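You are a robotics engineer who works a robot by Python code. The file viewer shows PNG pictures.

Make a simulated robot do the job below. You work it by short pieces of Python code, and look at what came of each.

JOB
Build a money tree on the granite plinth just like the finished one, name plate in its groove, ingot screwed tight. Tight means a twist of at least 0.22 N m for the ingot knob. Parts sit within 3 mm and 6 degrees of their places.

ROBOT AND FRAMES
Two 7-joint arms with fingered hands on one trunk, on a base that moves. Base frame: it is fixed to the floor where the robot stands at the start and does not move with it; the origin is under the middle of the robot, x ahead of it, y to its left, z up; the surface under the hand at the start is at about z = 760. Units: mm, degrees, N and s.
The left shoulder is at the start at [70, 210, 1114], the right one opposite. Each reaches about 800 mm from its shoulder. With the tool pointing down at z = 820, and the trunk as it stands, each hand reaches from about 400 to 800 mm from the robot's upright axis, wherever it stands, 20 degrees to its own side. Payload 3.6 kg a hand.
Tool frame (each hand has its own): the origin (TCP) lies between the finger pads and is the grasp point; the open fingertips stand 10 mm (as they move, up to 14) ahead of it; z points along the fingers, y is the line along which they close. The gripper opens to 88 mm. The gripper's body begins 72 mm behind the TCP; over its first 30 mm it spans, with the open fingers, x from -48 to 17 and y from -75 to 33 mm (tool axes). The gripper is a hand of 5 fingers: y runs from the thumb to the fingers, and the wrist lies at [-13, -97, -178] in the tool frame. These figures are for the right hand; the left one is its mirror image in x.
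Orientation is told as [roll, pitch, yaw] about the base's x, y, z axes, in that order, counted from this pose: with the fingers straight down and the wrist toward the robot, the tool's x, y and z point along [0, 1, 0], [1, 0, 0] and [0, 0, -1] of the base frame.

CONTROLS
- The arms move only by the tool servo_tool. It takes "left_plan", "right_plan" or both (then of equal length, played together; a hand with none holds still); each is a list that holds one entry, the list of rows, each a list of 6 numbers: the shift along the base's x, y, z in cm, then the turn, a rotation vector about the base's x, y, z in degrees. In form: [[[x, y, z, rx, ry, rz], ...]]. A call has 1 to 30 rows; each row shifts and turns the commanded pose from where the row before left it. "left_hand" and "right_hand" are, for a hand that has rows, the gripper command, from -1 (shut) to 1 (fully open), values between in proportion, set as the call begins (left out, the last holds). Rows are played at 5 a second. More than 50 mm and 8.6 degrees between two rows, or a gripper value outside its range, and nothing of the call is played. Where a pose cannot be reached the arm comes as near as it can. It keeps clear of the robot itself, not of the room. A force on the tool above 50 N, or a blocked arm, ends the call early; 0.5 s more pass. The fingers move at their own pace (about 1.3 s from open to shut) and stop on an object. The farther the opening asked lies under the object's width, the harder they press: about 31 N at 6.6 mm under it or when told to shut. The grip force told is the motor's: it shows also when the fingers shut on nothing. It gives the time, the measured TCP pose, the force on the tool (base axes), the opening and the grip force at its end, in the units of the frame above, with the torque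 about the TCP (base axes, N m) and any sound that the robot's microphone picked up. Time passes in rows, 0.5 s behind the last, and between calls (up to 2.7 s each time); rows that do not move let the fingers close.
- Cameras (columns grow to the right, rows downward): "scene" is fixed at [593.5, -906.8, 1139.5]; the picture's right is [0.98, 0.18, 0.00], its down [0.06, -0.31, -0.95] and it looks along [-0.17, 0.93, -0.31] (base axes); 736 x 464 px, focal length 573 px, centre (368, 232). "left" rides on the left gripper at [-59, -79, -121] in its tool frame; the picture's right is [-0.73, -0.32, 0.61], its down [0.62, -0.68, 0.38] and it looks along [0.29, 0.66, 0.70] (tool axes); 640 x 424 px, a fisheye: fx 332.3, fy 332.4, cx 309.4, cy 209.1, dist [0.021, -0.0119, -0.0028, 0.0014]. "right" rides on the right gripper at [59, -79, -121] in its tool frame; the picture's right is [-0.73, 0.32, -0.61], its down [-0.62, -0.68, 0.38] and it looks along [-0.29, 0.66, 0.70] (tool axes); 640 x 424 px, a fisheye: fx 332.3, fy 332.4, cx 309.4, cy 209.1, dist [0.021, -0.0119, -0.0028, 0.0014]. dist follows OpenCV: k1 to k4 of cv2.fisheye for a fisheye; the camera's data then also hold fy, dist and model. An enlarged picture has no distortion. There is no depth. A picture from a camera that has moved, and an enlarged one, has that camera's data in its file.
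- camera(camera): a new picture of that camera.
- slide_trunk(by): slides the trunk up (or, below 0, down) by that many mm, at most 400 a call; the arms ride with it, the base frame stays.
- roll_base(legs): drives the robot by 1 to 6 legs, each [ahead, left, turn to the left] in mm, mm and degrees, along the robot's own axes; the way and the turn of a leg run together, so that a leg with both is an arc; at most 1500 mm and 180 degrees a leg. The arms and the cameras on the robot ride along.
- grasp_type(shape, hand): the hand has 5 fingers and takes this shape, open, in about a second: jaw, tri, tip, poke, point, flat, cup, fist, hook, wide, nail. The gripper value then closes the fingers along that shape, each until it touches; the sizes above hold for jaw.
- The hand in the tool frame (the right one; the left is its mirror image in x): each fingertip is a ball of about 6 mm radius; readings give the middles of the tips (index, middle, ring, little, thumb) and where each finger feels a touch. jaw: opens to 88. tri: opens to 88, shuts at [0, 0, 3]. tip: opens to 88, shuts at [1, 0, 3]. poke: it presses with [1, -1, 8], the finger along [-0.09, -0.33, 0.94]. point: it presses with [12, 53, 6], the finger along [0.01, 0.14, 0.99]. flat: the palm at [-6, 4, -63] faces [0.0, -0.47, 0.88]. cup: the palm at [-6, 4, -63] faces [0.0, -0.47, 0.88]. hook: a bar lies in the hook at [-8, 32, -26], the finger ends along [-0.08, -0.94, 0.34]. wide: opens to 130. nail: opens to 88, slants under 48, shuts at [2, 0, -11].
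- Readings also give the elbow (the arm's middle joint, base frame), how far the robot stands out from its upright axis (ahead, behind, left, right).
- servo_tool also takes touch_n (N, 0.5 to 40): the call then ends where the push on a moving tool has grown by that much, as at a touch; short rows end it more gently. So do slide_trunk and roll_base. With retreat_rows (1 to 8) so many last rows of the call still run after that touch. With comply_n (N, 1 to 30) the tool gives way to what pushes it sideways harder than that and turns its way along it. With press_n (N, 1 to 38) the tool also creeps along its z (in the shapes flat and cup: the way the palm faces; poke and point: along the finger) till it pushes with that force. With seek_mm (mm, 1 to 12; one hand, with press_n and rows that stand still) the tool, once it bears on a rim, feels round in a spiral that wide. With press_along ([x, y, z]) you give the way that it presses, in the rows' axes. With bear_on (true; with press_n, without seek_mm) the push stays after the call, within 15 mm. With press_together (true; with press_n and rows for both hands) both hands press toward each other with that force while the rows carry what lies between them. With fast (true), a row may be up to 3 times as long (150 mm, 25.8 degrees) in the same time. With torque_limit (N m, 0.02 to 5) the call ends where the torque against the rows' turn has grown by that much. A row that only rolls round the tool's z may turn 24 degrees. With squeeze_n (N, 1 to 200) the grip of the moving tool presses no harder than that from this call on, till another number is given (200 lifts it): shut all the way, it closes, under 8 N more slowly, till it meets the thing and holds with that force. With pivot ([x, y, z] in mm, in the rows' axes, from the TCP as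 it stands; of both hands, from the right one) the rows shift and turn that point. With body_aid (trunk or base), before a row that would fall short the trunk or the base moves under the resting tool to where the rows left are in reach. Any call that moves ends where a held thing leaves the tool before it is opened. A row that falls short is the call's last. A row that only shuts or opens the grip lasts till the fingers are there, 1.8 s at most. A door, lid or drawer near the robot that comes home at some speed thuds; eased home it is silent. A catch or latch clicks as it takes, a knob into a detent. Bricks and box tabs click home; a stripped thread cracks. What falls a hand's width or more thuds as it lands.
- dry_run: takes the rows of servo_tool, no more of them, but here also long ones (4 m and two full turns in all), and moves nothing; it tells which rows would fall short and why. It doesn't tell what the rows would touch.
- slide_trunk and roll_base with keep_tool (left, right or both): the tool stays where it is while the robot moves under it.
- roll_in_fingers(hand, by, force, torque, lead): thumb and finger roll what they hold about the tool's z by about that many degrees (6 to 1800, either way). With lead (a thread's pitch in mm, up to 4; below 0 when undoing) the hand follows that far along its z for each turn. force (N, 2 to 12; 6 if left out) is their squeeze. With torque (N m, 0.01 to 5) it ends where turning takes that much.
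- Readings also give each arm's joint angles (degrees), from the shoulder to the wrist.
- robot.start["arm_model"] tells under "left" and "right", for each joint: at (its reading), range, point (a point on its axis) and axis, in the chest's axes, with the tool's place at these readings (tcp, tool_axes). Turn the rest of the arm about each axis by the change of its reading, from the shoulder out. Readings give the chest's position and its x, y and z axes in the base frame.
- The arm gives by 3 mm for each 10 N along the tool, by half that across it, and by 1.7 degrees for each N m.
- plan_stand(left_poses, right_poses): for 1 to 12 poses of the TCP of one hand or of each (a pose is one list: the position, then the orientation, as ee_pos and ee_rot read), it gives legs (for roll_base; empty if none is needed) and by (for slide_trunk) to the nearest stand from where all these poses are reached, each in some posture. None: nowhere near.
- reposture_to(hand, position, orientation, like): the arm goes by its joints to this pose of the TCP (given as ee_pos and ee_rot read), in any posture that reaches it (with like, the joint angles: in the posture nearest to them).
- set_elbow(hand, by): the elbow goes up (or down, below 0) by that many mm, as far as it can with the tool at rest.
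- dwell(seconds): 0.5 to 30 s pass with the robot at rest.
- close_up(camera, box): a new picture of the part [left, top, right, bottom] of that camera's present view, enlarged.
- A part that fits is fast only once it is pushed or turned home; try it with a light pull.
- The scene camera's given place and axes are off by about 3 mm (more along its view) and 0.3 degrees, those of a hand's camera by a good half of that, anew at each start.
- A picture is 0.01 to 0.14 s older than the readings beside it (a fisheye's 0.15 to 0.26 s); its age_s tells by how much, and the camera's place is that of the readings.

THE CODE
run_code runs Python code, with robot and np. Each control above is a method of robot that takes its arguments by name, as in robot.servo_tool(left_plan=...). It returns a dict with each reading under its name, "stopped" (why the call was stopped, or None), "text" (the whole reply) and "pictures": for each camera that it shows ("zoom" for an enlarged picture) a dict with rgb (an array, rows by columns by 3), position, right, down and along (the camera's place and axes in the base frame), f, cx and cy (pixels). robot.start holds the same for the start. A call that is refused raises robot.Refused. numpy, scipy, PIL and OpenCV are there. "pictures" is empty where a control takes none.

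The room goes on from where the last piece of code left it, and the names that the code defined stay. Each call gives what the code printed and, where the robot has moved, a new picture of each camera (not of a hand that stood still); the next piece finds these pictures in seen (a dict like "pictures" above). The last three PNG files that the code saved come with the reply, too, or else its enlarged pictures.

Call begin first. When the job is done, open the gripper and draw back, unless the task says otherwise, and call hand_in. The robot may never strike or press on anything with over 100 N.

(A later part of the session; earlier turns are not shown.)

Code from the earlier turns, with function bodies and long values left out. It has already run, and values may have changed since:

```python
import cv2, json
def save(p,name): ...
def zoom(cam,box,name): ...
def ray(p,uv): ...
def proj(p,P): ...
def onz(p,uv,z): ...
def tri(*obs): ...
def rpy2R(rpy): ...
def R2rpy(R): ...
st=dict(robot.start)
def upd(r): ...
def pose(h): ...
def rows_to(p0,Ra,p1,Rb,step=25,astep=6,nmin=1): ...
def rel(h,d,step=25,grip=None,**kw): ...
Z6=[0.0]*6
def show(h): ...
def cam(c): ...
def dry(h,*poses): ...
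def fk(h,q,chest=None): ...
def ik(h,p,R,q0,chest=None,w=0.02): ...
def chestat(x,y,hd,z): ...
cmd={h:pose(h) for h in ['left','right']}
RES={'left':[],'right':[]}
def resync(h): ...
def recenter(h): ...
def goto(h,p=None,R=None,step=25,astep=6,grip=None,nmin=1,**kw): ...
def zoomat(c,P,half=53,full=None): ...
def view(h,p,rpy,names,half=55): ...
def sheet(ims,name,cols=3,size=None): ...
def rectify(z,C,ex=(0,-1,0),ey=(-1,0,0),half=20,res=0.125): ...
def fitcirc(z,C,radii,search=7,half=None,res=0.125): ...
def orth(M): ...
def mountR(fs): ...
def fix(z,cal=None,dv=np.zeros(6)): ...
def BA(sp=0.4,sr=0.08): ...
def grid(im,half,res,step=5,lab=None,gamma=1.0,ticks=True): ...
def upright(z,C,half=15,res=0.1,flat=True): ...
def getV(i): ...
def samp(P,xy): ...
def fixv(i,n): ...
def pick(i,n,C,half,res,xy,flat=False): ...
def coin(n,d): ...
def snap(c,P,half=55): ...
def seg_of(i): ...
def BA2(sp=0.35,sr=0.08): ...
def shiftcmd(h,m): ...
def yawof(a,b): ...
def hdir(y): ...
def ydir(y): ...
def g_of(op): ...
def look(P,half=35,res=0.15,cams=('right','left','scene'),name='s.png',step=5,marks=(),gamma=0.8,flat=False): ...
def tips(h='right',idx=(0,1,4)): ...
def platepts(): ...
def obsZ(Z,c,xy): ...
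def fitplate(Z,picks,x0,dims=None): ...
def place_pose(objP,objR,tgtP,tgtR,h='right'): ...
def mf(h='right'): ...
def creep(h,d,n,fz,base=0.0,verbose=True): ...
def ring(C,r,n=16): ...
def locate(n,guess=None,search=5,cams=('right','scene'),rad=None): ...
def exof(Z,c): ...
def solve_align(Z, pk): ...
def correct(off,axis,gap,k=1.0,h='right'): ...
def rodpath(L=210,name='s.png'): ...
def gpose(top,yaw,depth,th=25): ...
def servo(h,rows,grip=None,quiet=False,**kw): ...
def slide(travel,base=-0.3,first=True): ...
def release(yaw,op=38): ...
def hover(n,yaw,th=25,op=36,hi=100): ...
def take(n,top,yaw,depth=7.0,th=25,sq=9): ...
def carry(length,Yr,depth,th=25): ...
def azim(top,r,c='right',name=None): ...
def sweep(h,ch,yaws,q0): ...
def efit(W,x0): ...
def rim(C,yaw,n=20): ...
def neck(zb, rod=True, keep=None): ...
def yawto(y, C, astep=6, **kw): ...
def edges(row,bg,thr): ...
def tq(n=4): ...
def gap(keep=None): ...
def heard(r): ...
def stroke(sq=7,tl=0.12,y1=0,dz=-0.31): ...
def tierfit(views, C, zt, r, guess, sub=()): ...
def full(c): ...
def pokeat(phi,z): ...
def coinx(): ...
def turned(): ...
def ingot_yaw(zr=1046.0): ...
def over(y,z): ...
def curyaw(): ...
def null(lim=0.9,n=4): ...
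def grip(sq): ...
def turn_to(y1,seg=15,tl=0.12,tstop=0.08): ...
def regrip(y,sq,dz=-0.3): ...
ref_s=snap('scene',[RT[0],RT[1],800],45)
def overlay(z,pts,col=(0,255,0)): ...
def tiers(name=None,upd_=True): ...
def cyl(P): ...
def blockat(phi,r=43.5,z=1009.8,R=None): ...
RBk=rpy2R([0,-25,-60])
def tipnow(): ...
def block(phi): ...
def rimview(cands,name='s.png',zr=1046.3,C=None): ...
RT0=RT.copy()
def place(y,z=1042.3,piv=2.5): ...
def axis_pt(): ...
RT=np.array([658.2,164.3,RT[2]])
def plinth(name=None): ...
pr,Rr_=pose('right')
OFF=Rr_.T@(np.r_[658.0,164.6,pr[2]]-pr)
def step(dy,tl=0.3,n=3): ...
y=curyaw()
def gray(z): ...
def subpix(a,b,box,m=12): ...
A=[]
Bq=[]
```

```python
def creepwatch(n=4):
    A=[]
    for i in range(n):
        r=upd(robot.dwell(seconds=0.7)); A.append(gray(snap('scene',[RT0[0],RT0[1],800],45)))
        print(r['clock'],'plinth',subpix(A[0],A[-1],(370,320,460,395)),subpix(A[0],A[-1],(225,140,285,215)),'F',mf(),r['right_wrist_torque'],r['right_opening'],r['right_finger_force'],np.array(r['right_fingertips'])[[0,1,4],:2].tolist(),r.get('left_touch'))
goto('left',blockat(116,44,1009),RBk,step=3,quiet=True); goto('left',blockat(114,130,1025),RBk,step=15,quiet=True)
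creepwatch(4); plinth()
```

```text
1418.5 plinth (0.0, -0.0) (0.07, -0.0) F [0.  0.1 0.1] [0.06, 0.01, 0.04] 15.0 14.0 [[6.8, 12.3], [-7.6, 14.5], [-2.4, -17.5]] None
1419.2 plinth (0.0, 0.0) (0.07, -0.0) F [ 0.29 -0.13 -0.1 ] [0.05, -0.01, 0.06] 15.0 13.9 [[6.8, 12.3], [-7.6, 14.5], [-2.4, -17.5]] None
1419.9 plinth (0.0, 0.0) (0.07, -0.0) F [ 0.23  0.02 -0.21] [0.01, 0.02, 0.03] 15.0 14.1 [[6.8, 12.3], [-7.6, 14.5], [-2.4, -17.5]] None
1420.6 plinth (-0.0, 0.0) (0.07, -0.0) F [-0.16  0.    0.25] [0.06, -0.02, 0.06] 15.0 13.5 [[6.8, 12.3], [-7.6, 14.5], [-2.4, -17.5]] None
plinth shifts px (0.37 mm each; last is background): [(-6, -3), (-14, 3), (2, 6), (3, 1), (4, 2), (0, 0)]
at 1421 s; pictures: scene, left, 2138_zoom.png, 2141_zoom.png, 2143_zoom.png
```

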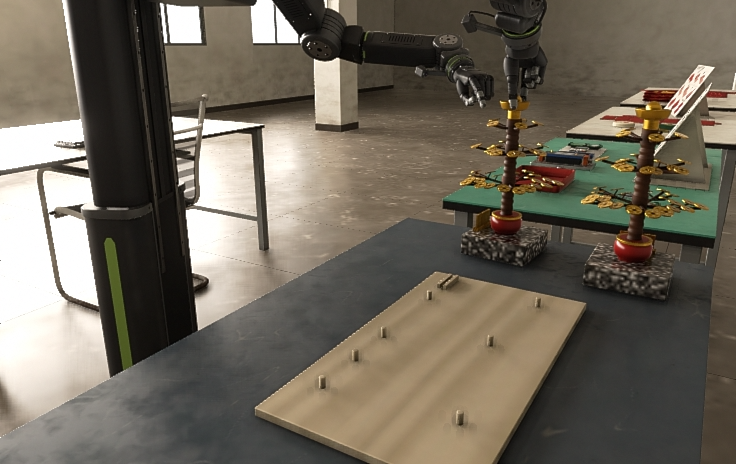

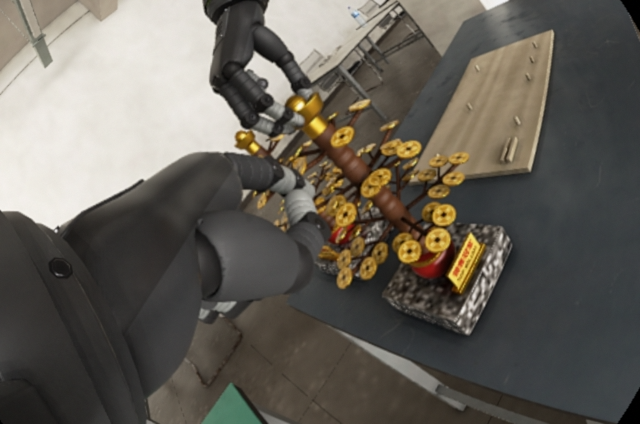

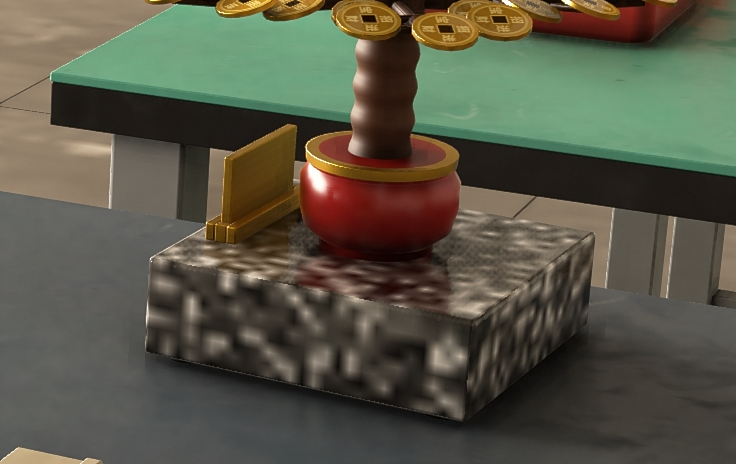

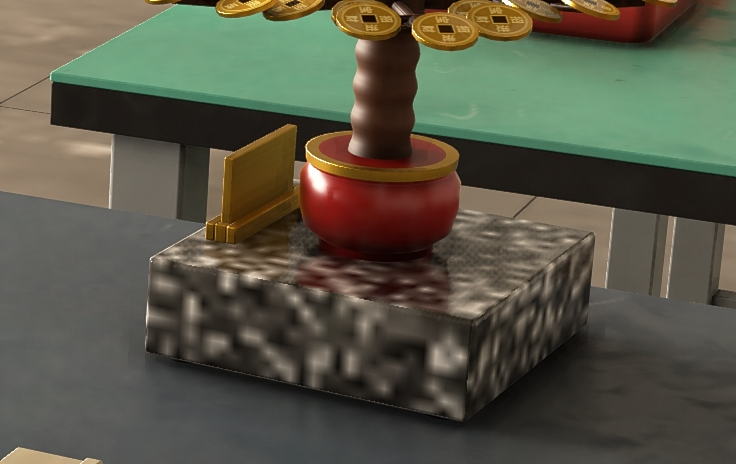

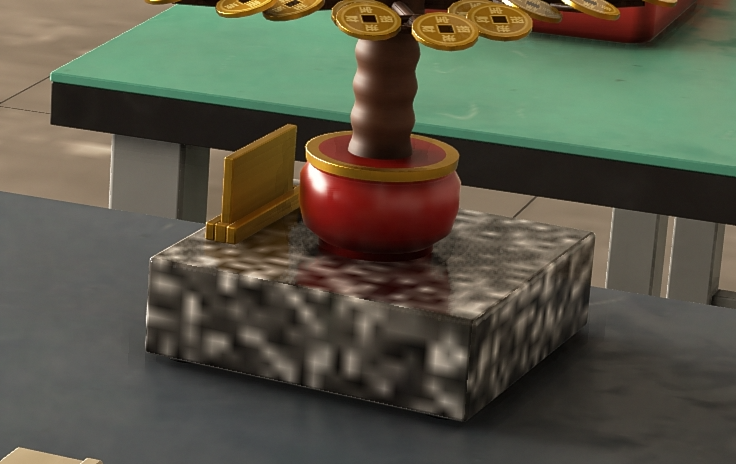

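```python
zf=fix(ref_s)
def plyaw(c):
    P=np.array([onz(zf,np.array(q,float),800.3) for q in c]); a=P[1]-P[0]; b=P[2]-P[1]
    return P.round(1),np.round([np.degrees(np.arctan2(a[1],a[0])),np.degrees(np.arctan2(b[1],b[0]))-90,np.linalg.norm(a),np.linalg.norm(b)],1),((P[0]+P[2])/2).round(1)
print(plyaw([(153,262),(486,318),(579,225)])); print(plyaw([(149,259),(471,320),(595,234)]))
TG=[62,26,67]; tiers()
for i in range(3):
    t=step(6)
    if t>0.25 or np.hypot(*mf()[:2])>4: break
plinth(); TG=[TG[0]-2,TG[1]-3,TG[2]-4]; tiers('s.png'); y=curyaw(); rimview([round(y-90),round(y-82),round(y-74)],'t.png',zr=1045)
```

```text
(array([[578.8, 128.9, 800.3],
       [694. ,  86.8, 800.3],
       [736.8, 202.8, 800.3]]), array([-20.1, -20.3, 122.7, 123.7]), array([657.8, 165.9, 800.3]))
(array([[577.2, 132.2, 800.3],
       [688.7,  83.7, 800.3],
       [741.6, 192.2, 800.3]]), array([-23.5, -26. , 121.6, 120.7]), array([659.4, 162.2, 800.3]))
   tier 0 [62.1 62. ] 62.0
   tier 1 [26.6 26.4 26.6] 26.6
   tier 2 [69.3 67.9 66.5] 67.9
 yaw 68.0 [658.9, 165.0, 1042.6] F [ 1.11  0.41 -0.12] Ftool [-0.9  0.8  0.1] Tz 0.10 0.123 op 14.6 gf 14.3 [[6.8, 12.3], [-7.3, 15.4], [-1.9, -17.6]] FL [ 0.3  0.2 -0.1]  
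 yaw 62.0 [659.9, 164.9, 1042.9] F [ 1.76 -0.12 -0.25] Ftool [-1.6  0.7  0.2] Tz 0.16 0.160 op 13.9 gf 14.0 [[6.8, 12.3], [-8.3, 15.0], [-1.8, -18.4]] FL [-0.1 -0.   0.2]  
 yaw 56.0 [660.0, 164.6, 1042.9] F [ 3.7   0.94 -0.08] Ftool [-2.5  2.8  0.1] Tz 0.20 0.130 op 13.8 gf 14.0 [[8.2, 13.6], [-8.3, 15.0], [-1.8, -18.4]] FL [0.3 0.  0.4]  
plinth shifts px (0.37 mm each; last is background): [(-6, -2), (-14, 3), (2, 6), (3, 1), (4, 2), (0, 0)]
   tier 0 [59.4 59.1 58.9] 59.1
   tier 1 [24.5 19.2 18.5 18.9] 19.1
   tier 2 [61.1 59.5 57.8] 59.5
at 1429 s; pictures: scene, right, s.png, t.png
```

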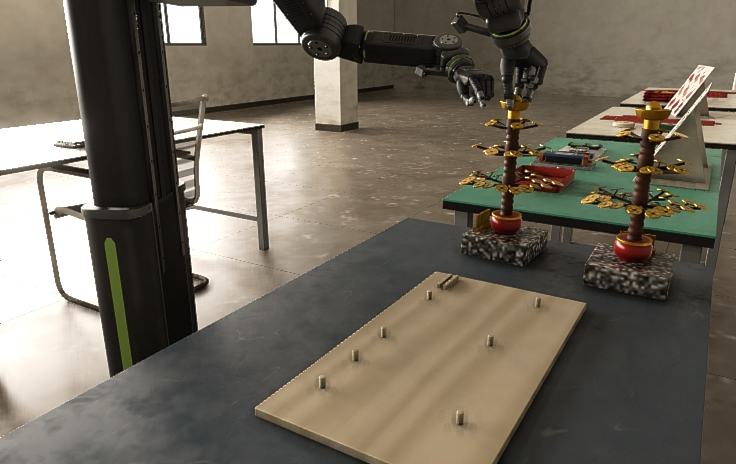

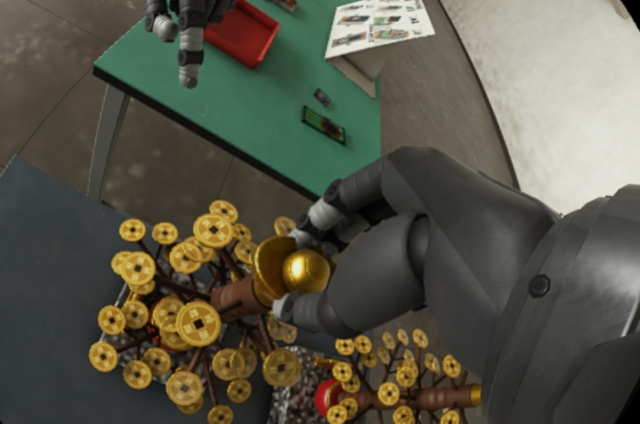

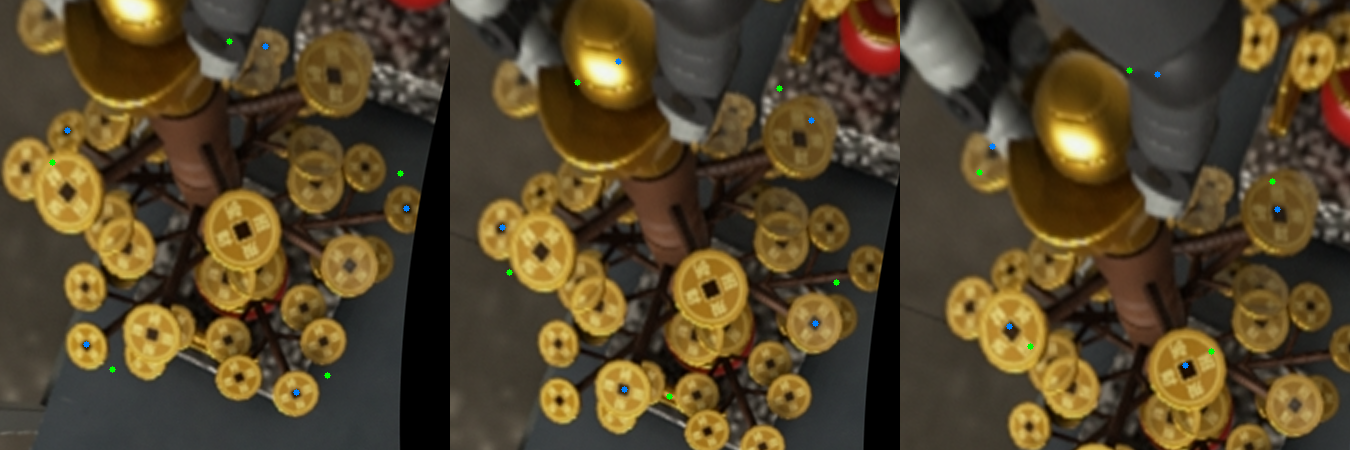

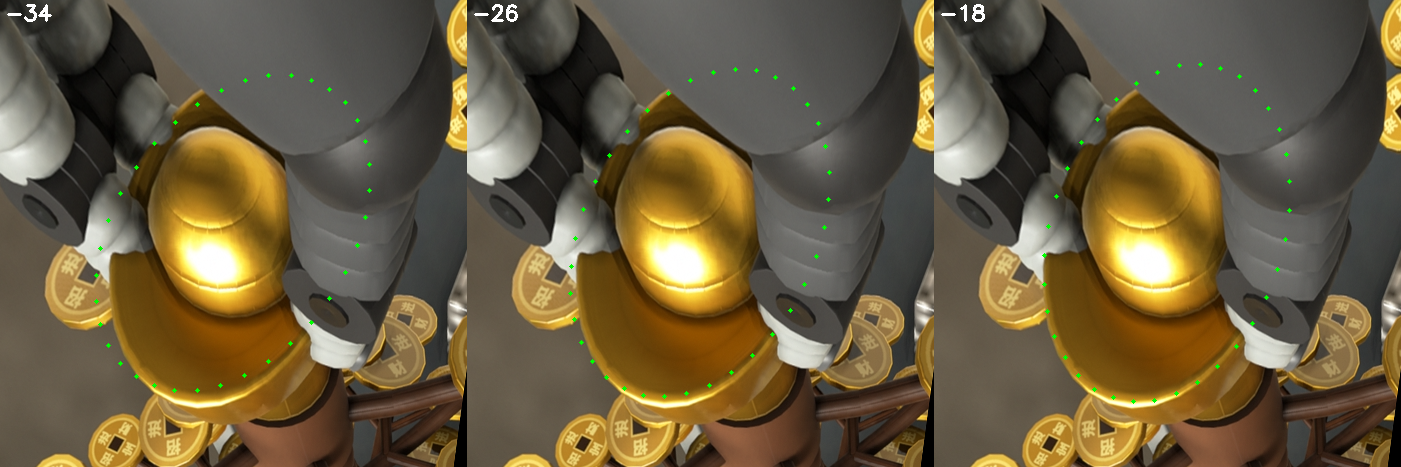

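```python
null(1.0,3); print(st['right_ee_pos'],mf())
servo('right',[Z6]*6,grip=-1,squeeze_n=20); null(1.0,2); print(st['right_ee_pos'],mf(),st['right_opening'],st['right_finger_force'])
RT=np.array([659.4,163.2,RT[2]]); AX=RT[:2].copy()
pr,Rr_=pose('right'); cmd['right']=(pr,cmd['right'][1]); RES['right']=[]
T=np.array(st['right_fingertips']); OFF=np.array([-0.5,((T[0,1]+T[1,1])/2+T[4,1])/2,0]); print(OFF,axis_pt())
for i in range(3):
    t=step(6,n=5)
    if np.hypot(*mf()[:2])>1.5: null(1.0,2)
    if t>0.27 or np.hypot(*mf()[:2])>4: break
plinth(); TG=[TG[0]-2.5,TG[1]-6,TG[2]-7]; tiers('s.png'); y=curyaw(); rimview([round(y-86),round(y-78),round(y-70)],'t.png',zr=1045)
```

```text
[661.0, 165.8, 1042.1] [ 0.93 -1.42 -0.28]
[660.8, 165.8, 1041.9] [-0.27 -0.79 -0.07] 12.2 19.8
[-0.5  -2.55  0.  ] [ 659.79  163.41 1041.9 ]
 yaw 50.0 [661.3, 166.1, 1042.7] F [-0.23 -1.47 -3.45] Ftool [-0.8 -1.3  3.4] Tz 0.14 0.080 op 13.0 gf 19.6 [[8.1, 12.0], [-7.3, 14.2], [-0.7, -19.2]] FL [ 0.  -0.   0.1]  
 yaw 44.0 [661.5, 166.6, 1043.4] F [-1.43 -1.54 -3.4 ] Ftool [-0.1 -2.1  3.4] Tz 0.15 0.060 op 12.6 gf 19.9 [[9.2, 12.0], [-13.3, 15.7], [-2.4, -17.9]] FL [ 0.2 -0.1 -0.2]  
 yaw 38.0 [663.2, 163.9, 1042.6] F [ 2.86 -0.2  -2.54] Ftool [-2.   2.1  2.5] Tz 0.03 0.166 op 12.5 gf 19.8 [[7.7, 12.0], [-4.8, 16.8], [0.0, -19.0]] FL [-0.5 -0.   0.5]  
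plinth shifts px (0.37 mm each; last is background): [(-7, -3), (-15, 3), (1, 6), (3, 1), (4, 2), (0, 0)]
   tier 0 [54.6 53.5 52.8 53.4] 53.4
   tier 1 [8.2 8.  7.  6.9] 7.5
   tier 2 [48.6 45.5 45.3] 45.5
at 1450 s; pictures: scene, right, s.png, t.png
```

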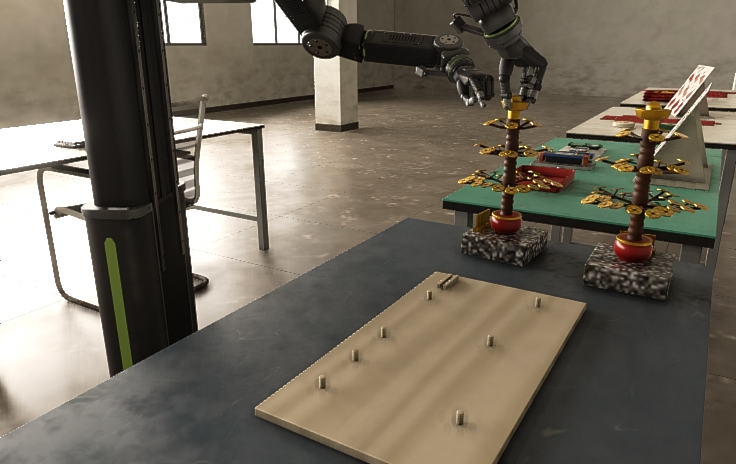

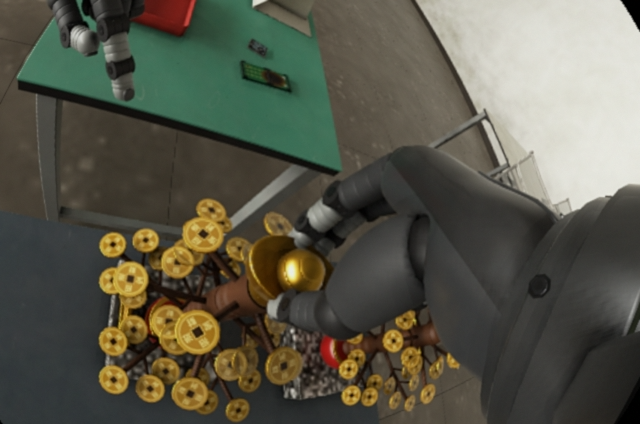

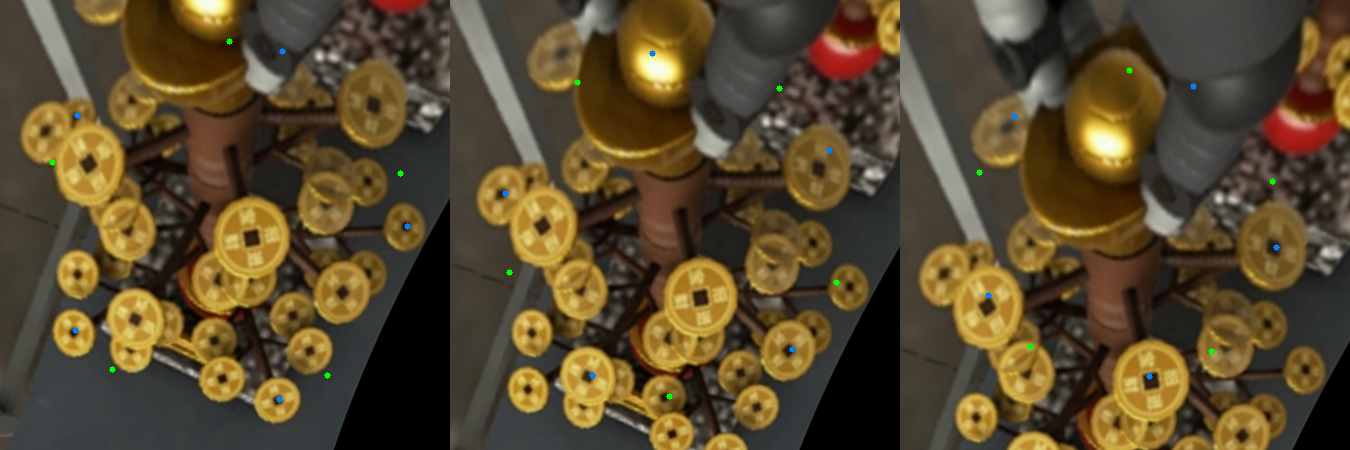

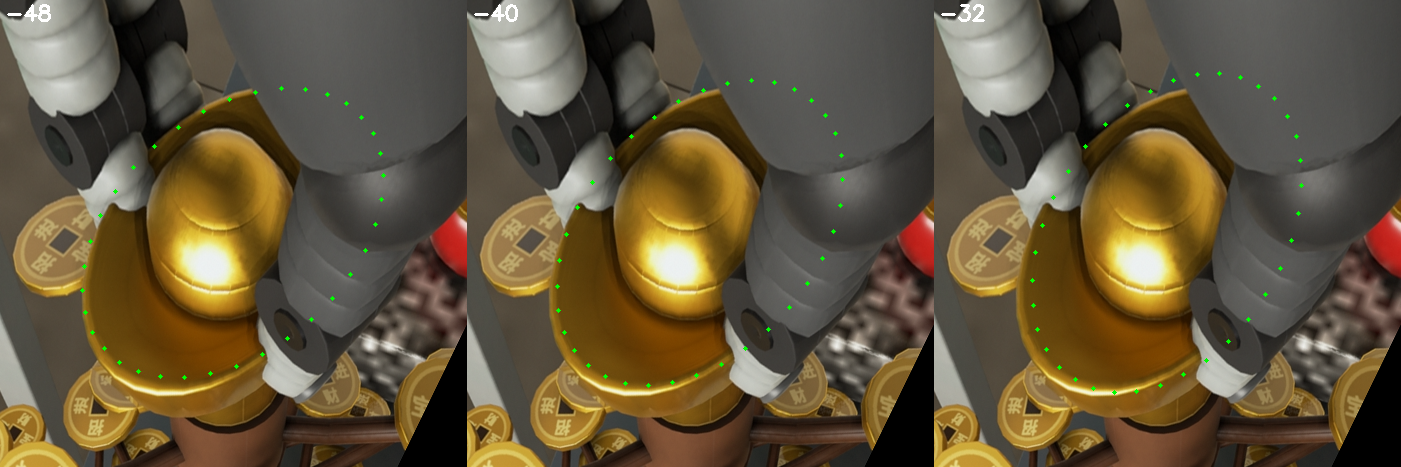

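```python
r=servo('right',[Z6]*6,grip=g_of(58),squeeze_n=14); print(mf(),heard(r)); plinth()
Z=look([RT[0],RT[1],1028],half=36,res=0.15,step=5,name='u.png',flat=True); rimview([-52,-44,-36],'t.png',zr=1045); show('right')
```

```text
[ 0.27 -0.11 -1.43] []
plinth shifts px (0.37 mm each; last is background): [(-7, -3), (-15, 3), (1, 6), (3, 1), (4, 2), (0, 0)]
right pos [662.1, 164.3, 1044.0] rot [0.4, 0.0, 38.1] F [-0.4, 0.4, -0.8] T [0.03, 0.0, 0.01] open 57.5 gf 0.0 q [86.9, 6.3, -115.1, 73.8, 60.9, -37.3, 56.2] t 1453.8
at 1454 s; pictures: scene, right, u.png, t.png
```

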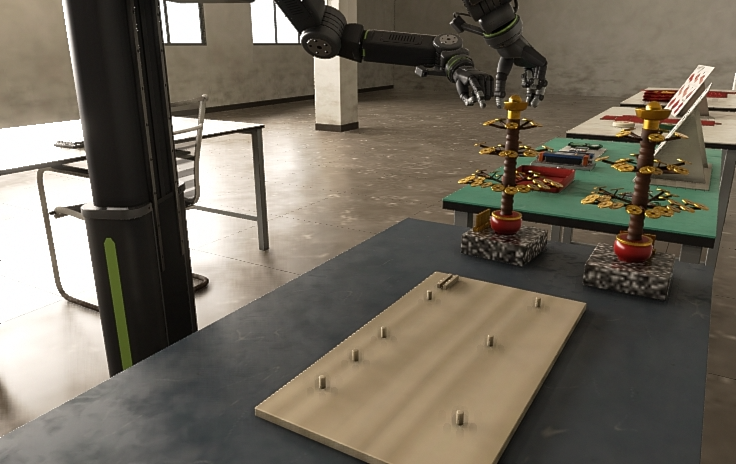

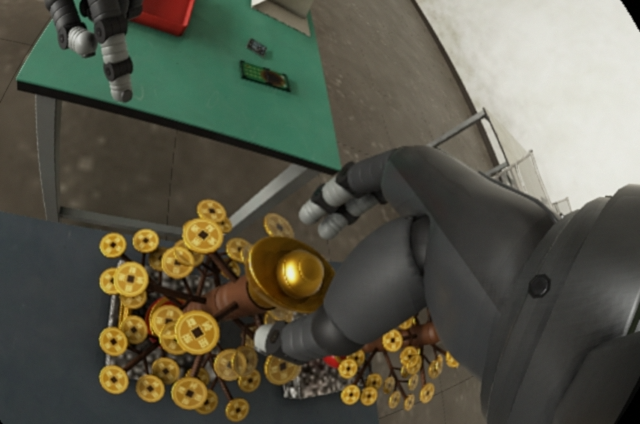

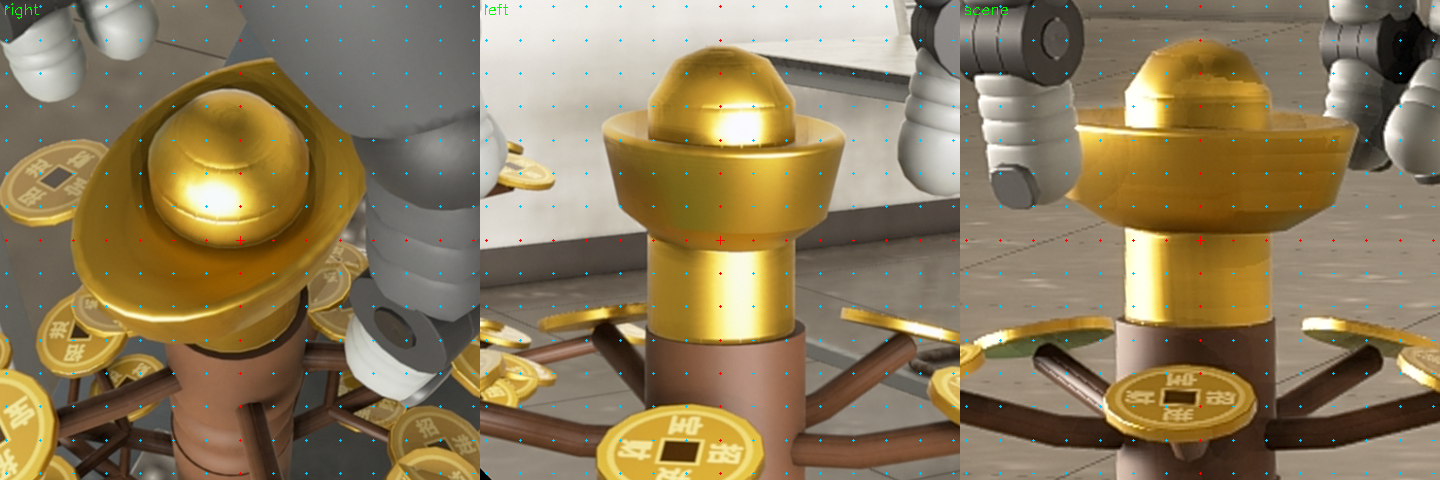

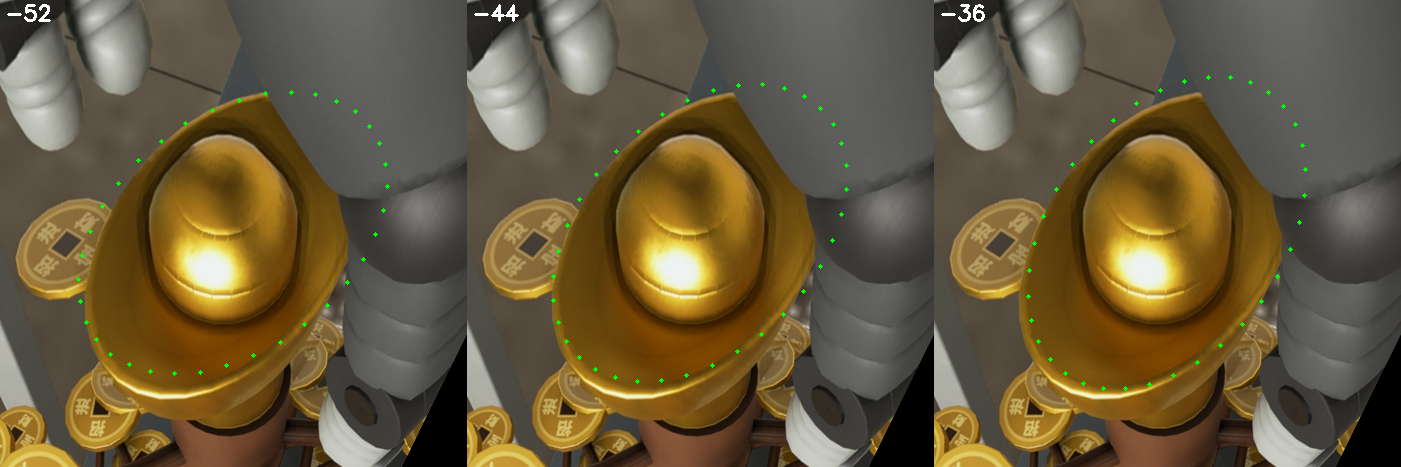

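```python
RT=np.array([659.2,163.3,RT[2]]); AX=RT[:2].copy()
resync('right'); cmd['right']=(cmd['right'][0],rpy2R([0,0,38]))
place(47,z=1042.3,piv=2.0)
def take2(sq):
    global OFF
    r=servo('right',[Z6]*9,grip=-1,squeeze_n=sq); T=np.array(st['right_fingertips']); pr,R=pose('right'); cmd['right']=(pr,cmd['right'][1]); RES['right']=[]
    OFF=R.T@(np.r_[AX,pr[2]]-pr); OFF[1]=0.5*(OFF[1]+((T[0,1]+T[1,1])/2+T[4,1])/2); print('tips',T[[0,1,4],:2].tolist(),'OFF',OFF,'F',mf(),st['right_opening'],st['right_ee_pos'])
take2(14)
for i in range(5):
    t=step(8,n=4)
    if np.hypot(*mf()[:2])>2: null(1.2,2)
    if t>0.27 or np.hypot(*mf()[:2])>4: break
plinth(); TG=[TG[0]-6,TG[1]-13,TG[2]-15]; tiers('s.png'); y=curyaw(); rimview([round(y-82),round(y-74),round(y-66)],'t.png',zr=1044.5)
```

```text
right pos [660.7, 166.2, 1042.6] rot [0.2, -0.1, 47.1] F [0.5, 1.2, -0.5] T [-0.01, -0.01, 0.01] open 57.5 gf 0.0 q [87.9, 6.6, -116.8, 72.5, 70.1, -31.3, 41.4] t 1457.5
tips [[7.4, 16.4], [-8.0, 17.5], [-0.6, -22.6]] OFF [-1.08 -3.02 -0.01] F [0.03 0.56 0.17] 24.2 [660.6, 166.4, 1042.2]
 yaw 39.0 [661.2, 165.5, 1042.9] F [0.36 2.35 0.09] Ftool [ 1.6  1.8 -0.1] Tz 0.17 0.140 op 23.1 gf 14.2 [[6.9, 15.4], [-7.2, 17.6], [0.3, -23.5]] FL [ 0.  -0.1 -0. ]  
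 yaw 31.0 [661.7, 165.6, 1042.8] F [-0.74 -1.43 -0.2 ] Ftool [-0.8 -1.4  0.2] Tz 0.21 0.190 op 23.1 gf 13.7 [[7.0, 15.3], [-7.2, 17.6], [0.1, -23.0]] FL [-0.1 -0.3  0.1]  
 yaw 23.0 [662.7, 165.4, 1042.2] F [-1.28 -1.76 -0.74] Ftool [-1.1 -1.9  0.7] Tz 0.22 0.165 op 23.5 gf 14.2 [[7.0, 15.3], [-8.1, 17.5], [0.9, -23.6]] FL [-0.1  0.1 -0.2]  
 yaw 15.0 [662.1, 164.9, 1043.2] F [ 0.42  0.32 -2.43] Ftool [0.2 0.5 2.4] Tz 0.19 0.170 op 23.5 gf 13.9 [[7.6, 16.1], [-7.5, 17.1], [-0.3, -22.2]] FL [-0.  -0.2  0. ]  
 yaw 7.0 [662.6, 163.5, 1042.8] F [-0.37 -0.27 -1.97] Ftool [-0.2 -0.4  2. ] Tz 0.23 0.200 op 23.5 gf 14.6 [[6.2, 16.4], [-8.3, 16.9], [0.0, -22.9]] FL [ 0.1  0.  -0.3]  
plinth shifts px (0.37 mm each; last is background): [(-7, -3), (-15, 3), (2, 6), (3, 1), (4, 2), (0, 0)]
   tier 0 [50.1 48.9 50.9] 50.1
   tier 1 [ 0.4 -5.5 -8.6] -5.5
   tier 2 [22.9 21.3] 22.1
at 1482 s; pictures: scene, right, s.png, t.png
```

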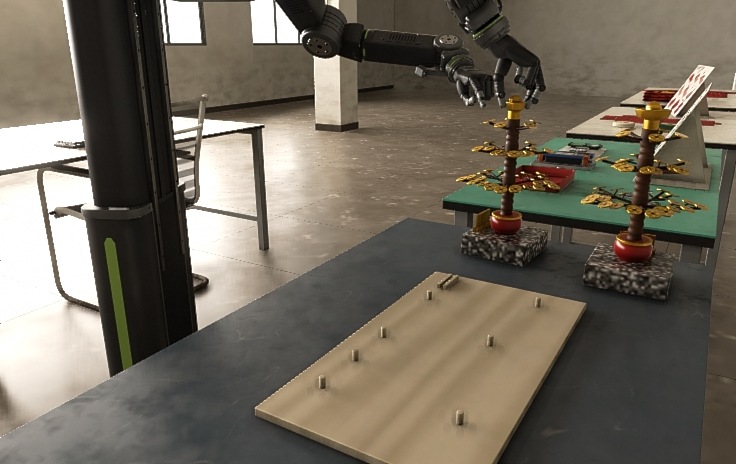

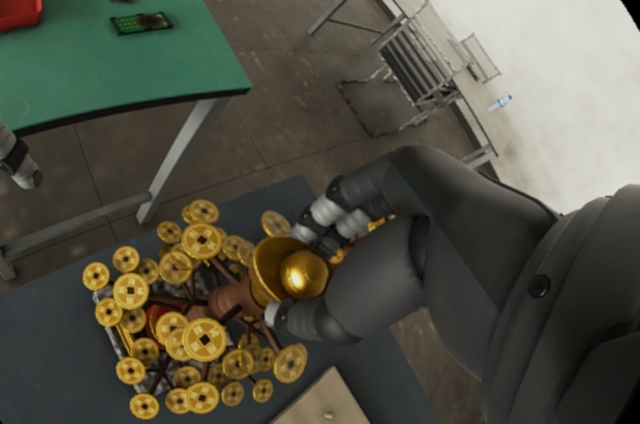

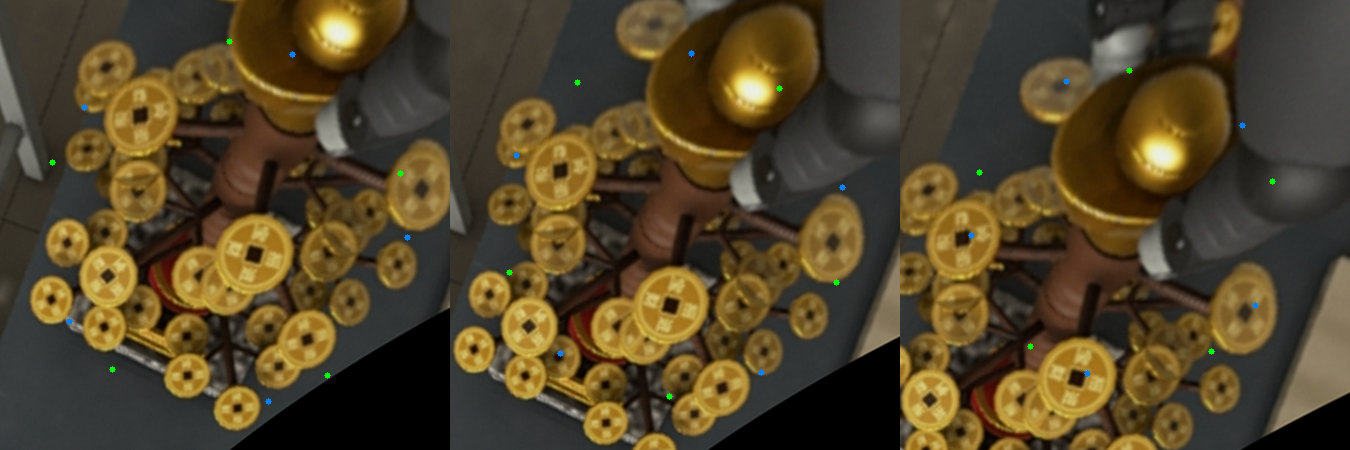

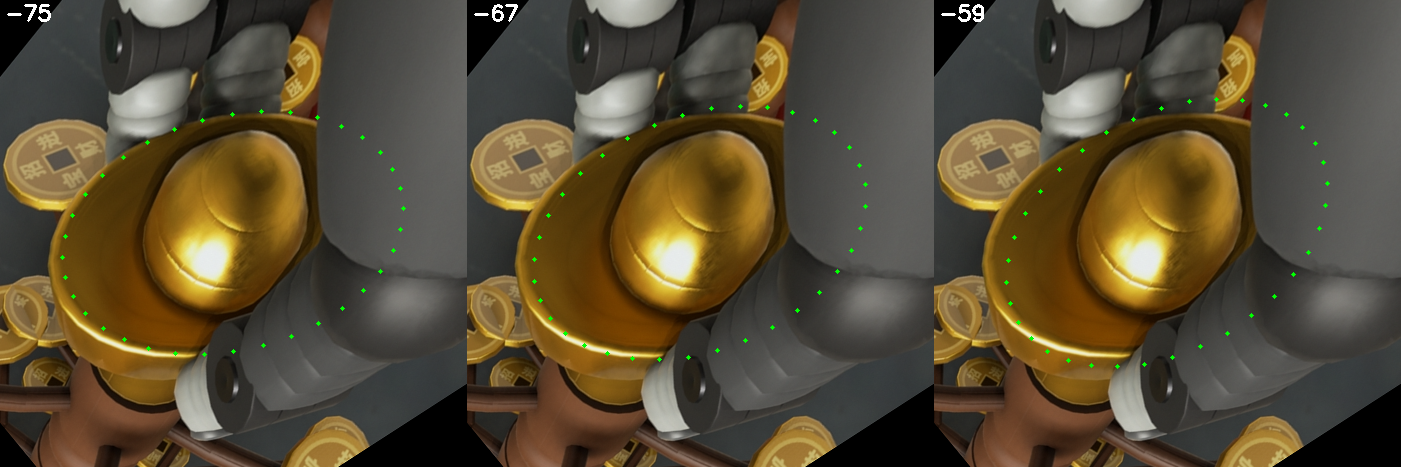

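```python
print(dry('right',*[(over(y,1042.3),rpy2R([0,0,y])) for y in (0,-10,-20,-30)])['text'][:200]); show('right')
for i in range(4):
    t=step(7,n=4); print('    q',st['right_joint angles'],st['right_ee_rot'])
    if np.hypot(*mf()[:2])>2: null(1.2,2)
    if t>0.29 or np.hypot(*mf()[:2])>4 or abs(st['right_ee_rot'][2]-curyaw())>2: break
plinth(); y=curyaw(); rimview([round(y-86),round(y-80),round(y-74)],'t.png',zr=1044.5)
```

```text
every row is in reach
right fingertips at the last pose, as now bent (base frame): [[678.0, 162.0, 1040.0], [671.0, 148.0, 1040.0], [647.0, 147.0, 1098.0], [640.0, 139.0, 1102.0], [640.0, 175.0, 1040.
right pos [662.6, 163.5, 1042.8] rot [0.0, 0.0, 7.4] F [-0.4, -0.4, -2.3] T [-0.01, 0.04, 0.15] open 23.5 gf 14.6 q [84.9, 0.2, -113.1, 72.4, 50.8, -59.6, 89.8] t 1482.0
 yaw 0.0 [662.3, 163.4, 1042.8] F [ 0.4  -1.35 -2.84] Ftool [-1.4  0.4  2.8] Tz 0.24 0.163 op 23.8 gf 13.7 [[6.2, 16.4], [-8.7, 16.7], [-0.1, -22.7]] FL [ 0.  -0.1  0.1]  
    q [84.2, -1.2, -111.1, 71.1, 50.6, -65.5, 94.2] [0.0, 0.1, 0.4]
 yaw -7.0 [662.1, 163.3, 1042.8] F [-0.66 -1.04 -3.1 ] Ftool [-1.1 -0.5  3.1] Tz 0.22 0.233 op 23.8 gf 13.4 [[6.2, 16.4], [-8.4, 17.7], [0.1, -23.3]] FL [ 0.1 -0.3 -0.2]  
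    q [78.6, -1.7, -103.6, 68.7, 45.0, -73.0, 95.6] [0.4, 0.1, -6.2]
 yaw -14.0 [662.3, 163.8, 1043.1] F [-2.09  0.57 -0.45] Ftool [ 0.1 -2.2  0.4] Tz 0.34 0.348 op 23.9 gf 14.0 [[6.2, 16.4], [-6.2, 17.6], [-2.3, -22.9]] FL [ 0.6 -0.   0.1]  
    q [75.1, -3.7, -98.9, 65.0, 41.4, -78.8, 98.0] [0.3, -0.3, -13.4]
plinth shifts px (0.37 mm each; last is background): [(-8, -4), (-17, 3), (1, 6), (2, 1), (4, 2), (0, 0)]
at 1493 s; pictures: scene, right, t.png
```

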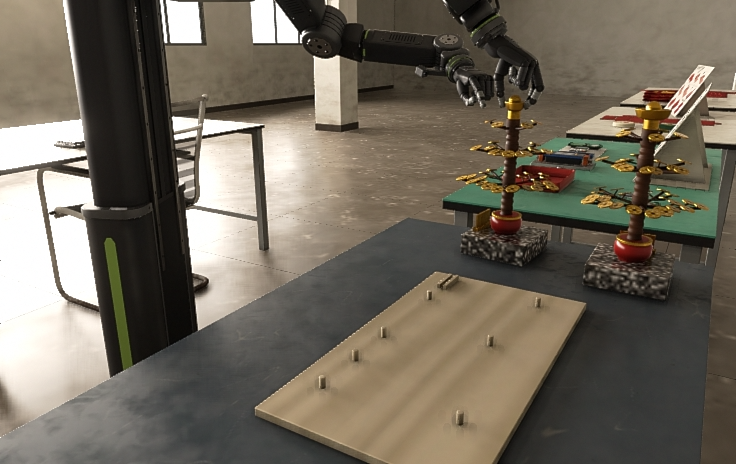

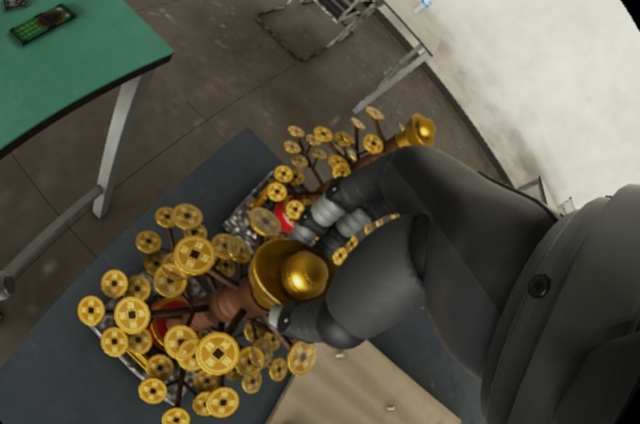

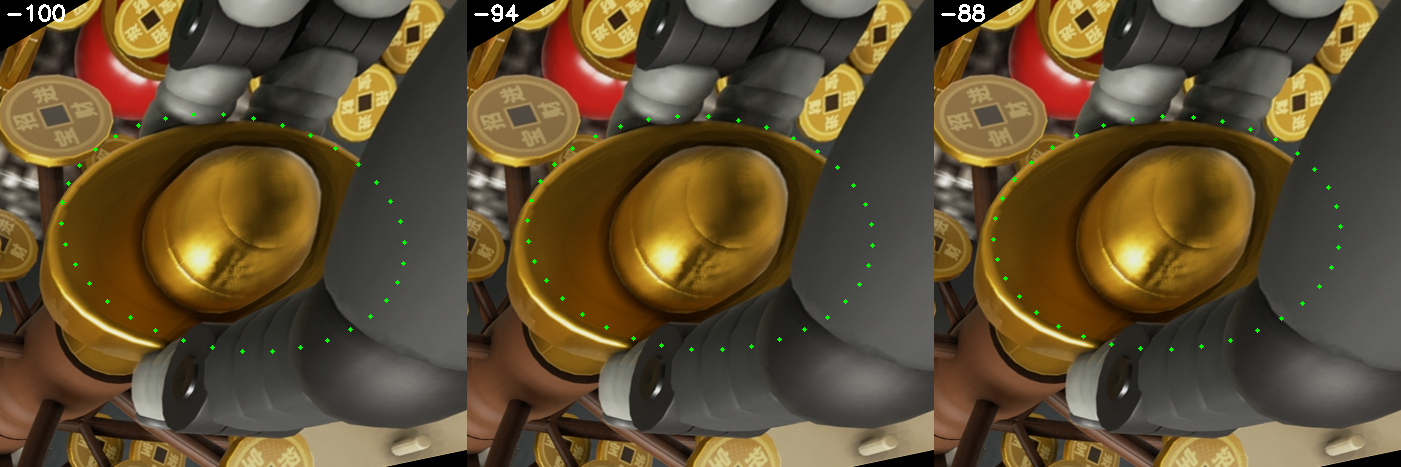

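```python
r=yawto(curyaw()+9,axis_pt(),astep=2,quiet=True); print(tq(3),mf())
r=servo('right',[Z6]*6,grip=g_of(64)); print(heard(r),mf())
resync('right'); cmd['right']=(cmd['right'][0],rpy2R([0,0,R2rpy(cmd['right'][1])[2]]))
place(40,z=1042.3,piv=2.0); plinth('p.png')
def tierscan(views,guess=None,name='s.png'):
    out=[]; ims=[]
    for k,(zt,r) in enumerate([(910.3,87),(970.0,65),(1015.8,43.2)]):
        best=None; tot=np.zeros(144)
        for zf in views:
            half=r+20; res=0.25; im,P=rectify(zf,[RT[0],RT[1],zt-6.4],half=half,res=res); n=im.shape[0]; c0=(n-1)/2
            g=im.astype(np.float32); y=np.clip(g[...,0]+g[...,1]-2*g[...,2],0,None)
            X,Y=np.meshgrid(np.arange(81)-40,np.arange(81)-40); rr=np.hypot(X,Y)*res
            k1=((rr>4)&(rr<8)).astype(np.float32); k1/=k1.sum(); k2=(rr<1.8).astype(np.float32); k2/=k2.sum(); S=cv2.filter2D(y,-1,k1)-cv2.filter2D(y,-1,k2); S=np.clip(cv2.dilate(S,np.ones((9,9))),0,None)
            for i in range(144):
                a=np.radians(i*0.5+72*np.arange(5)); tot[i]+=S[np.round(c0-r*np.cos(a)/res).astype(int),np.round(c0-r*np.sin(a)/res).astype(int)].sum()
        g0=tot.argmax()*0.5; a,m=tierfit(views,RT,zt,r,g0); out.append(float(m)); print(' tier',k,g0,a,round(float(m),1))
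        res=(r+20)/225; im,P=rectify(views[0],[RT[0],RT[1],zt-6.4],half=r+20,res=res); o=im.copy(); c0=(len(o)-1)/2
        for j in range(5):
            b=np.radians(m+72*j); cv2.circle(o,(int(c0-r*np.sin(b)/res),int(c0-r*np.cos(b)/res)),3,(0,255,0),-1)
        ims.append(o)
    sheet(ims,name); return np.array(out)
def views3():
    V=[]
    for y in (25,50,75):
        yawto(y,np.array([AX[0],AX[1],1042.3]),astep=6,quiet=True); upd(robot.dwell(seconds=0.6)); f=full('right'); f['cmd']=(pose('right')[0],cmd['right'][1]); V.append(fix(f))
    return [V[1],V[0],V[2]]
A_t=tierscan(views3()); rimview([-96,-90,-84],'t.png',zr=1044.5)
```

```text
[-0.01 -0.04  0.09] [-0.19 -2.86 -2.95]
[] [-0.16 -0.59 -1.19]
right pos [661.2, 163.7, 1039.4] rot [0.4, -0.2, 39.9] F [0.1, -0.8, 0.5] T [-0.01, -0.01, 0.01] open 64.6 gf 0.0 q [77.8, 9.6, -101.2, 74.0, 54.8, -44.2, 46.4] t 1503.9
plinth shifts px (0.37 mm each; last is background): [(-10, -5), (-21, 2), (0, 6), (1, 1), (3, 1), (0, 0)]
 tier 0 36.5 [36.7 35.8 36.8 37.1 36.1 36.5 36.3 36.2 37.7] 36.5
 tier 1 44.5 [43.8 43.5 45.5 44.1 43.4 45.  45.6 43.1 44.2 46.3] 44.2
 tier 2 11.0 [13.1 10.1  9.5 13.7 10.1  9.  12.3 10.5 11.1] 10.5
at 1510 s; pictures: scene, right, p.png, s.png, t.png
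```

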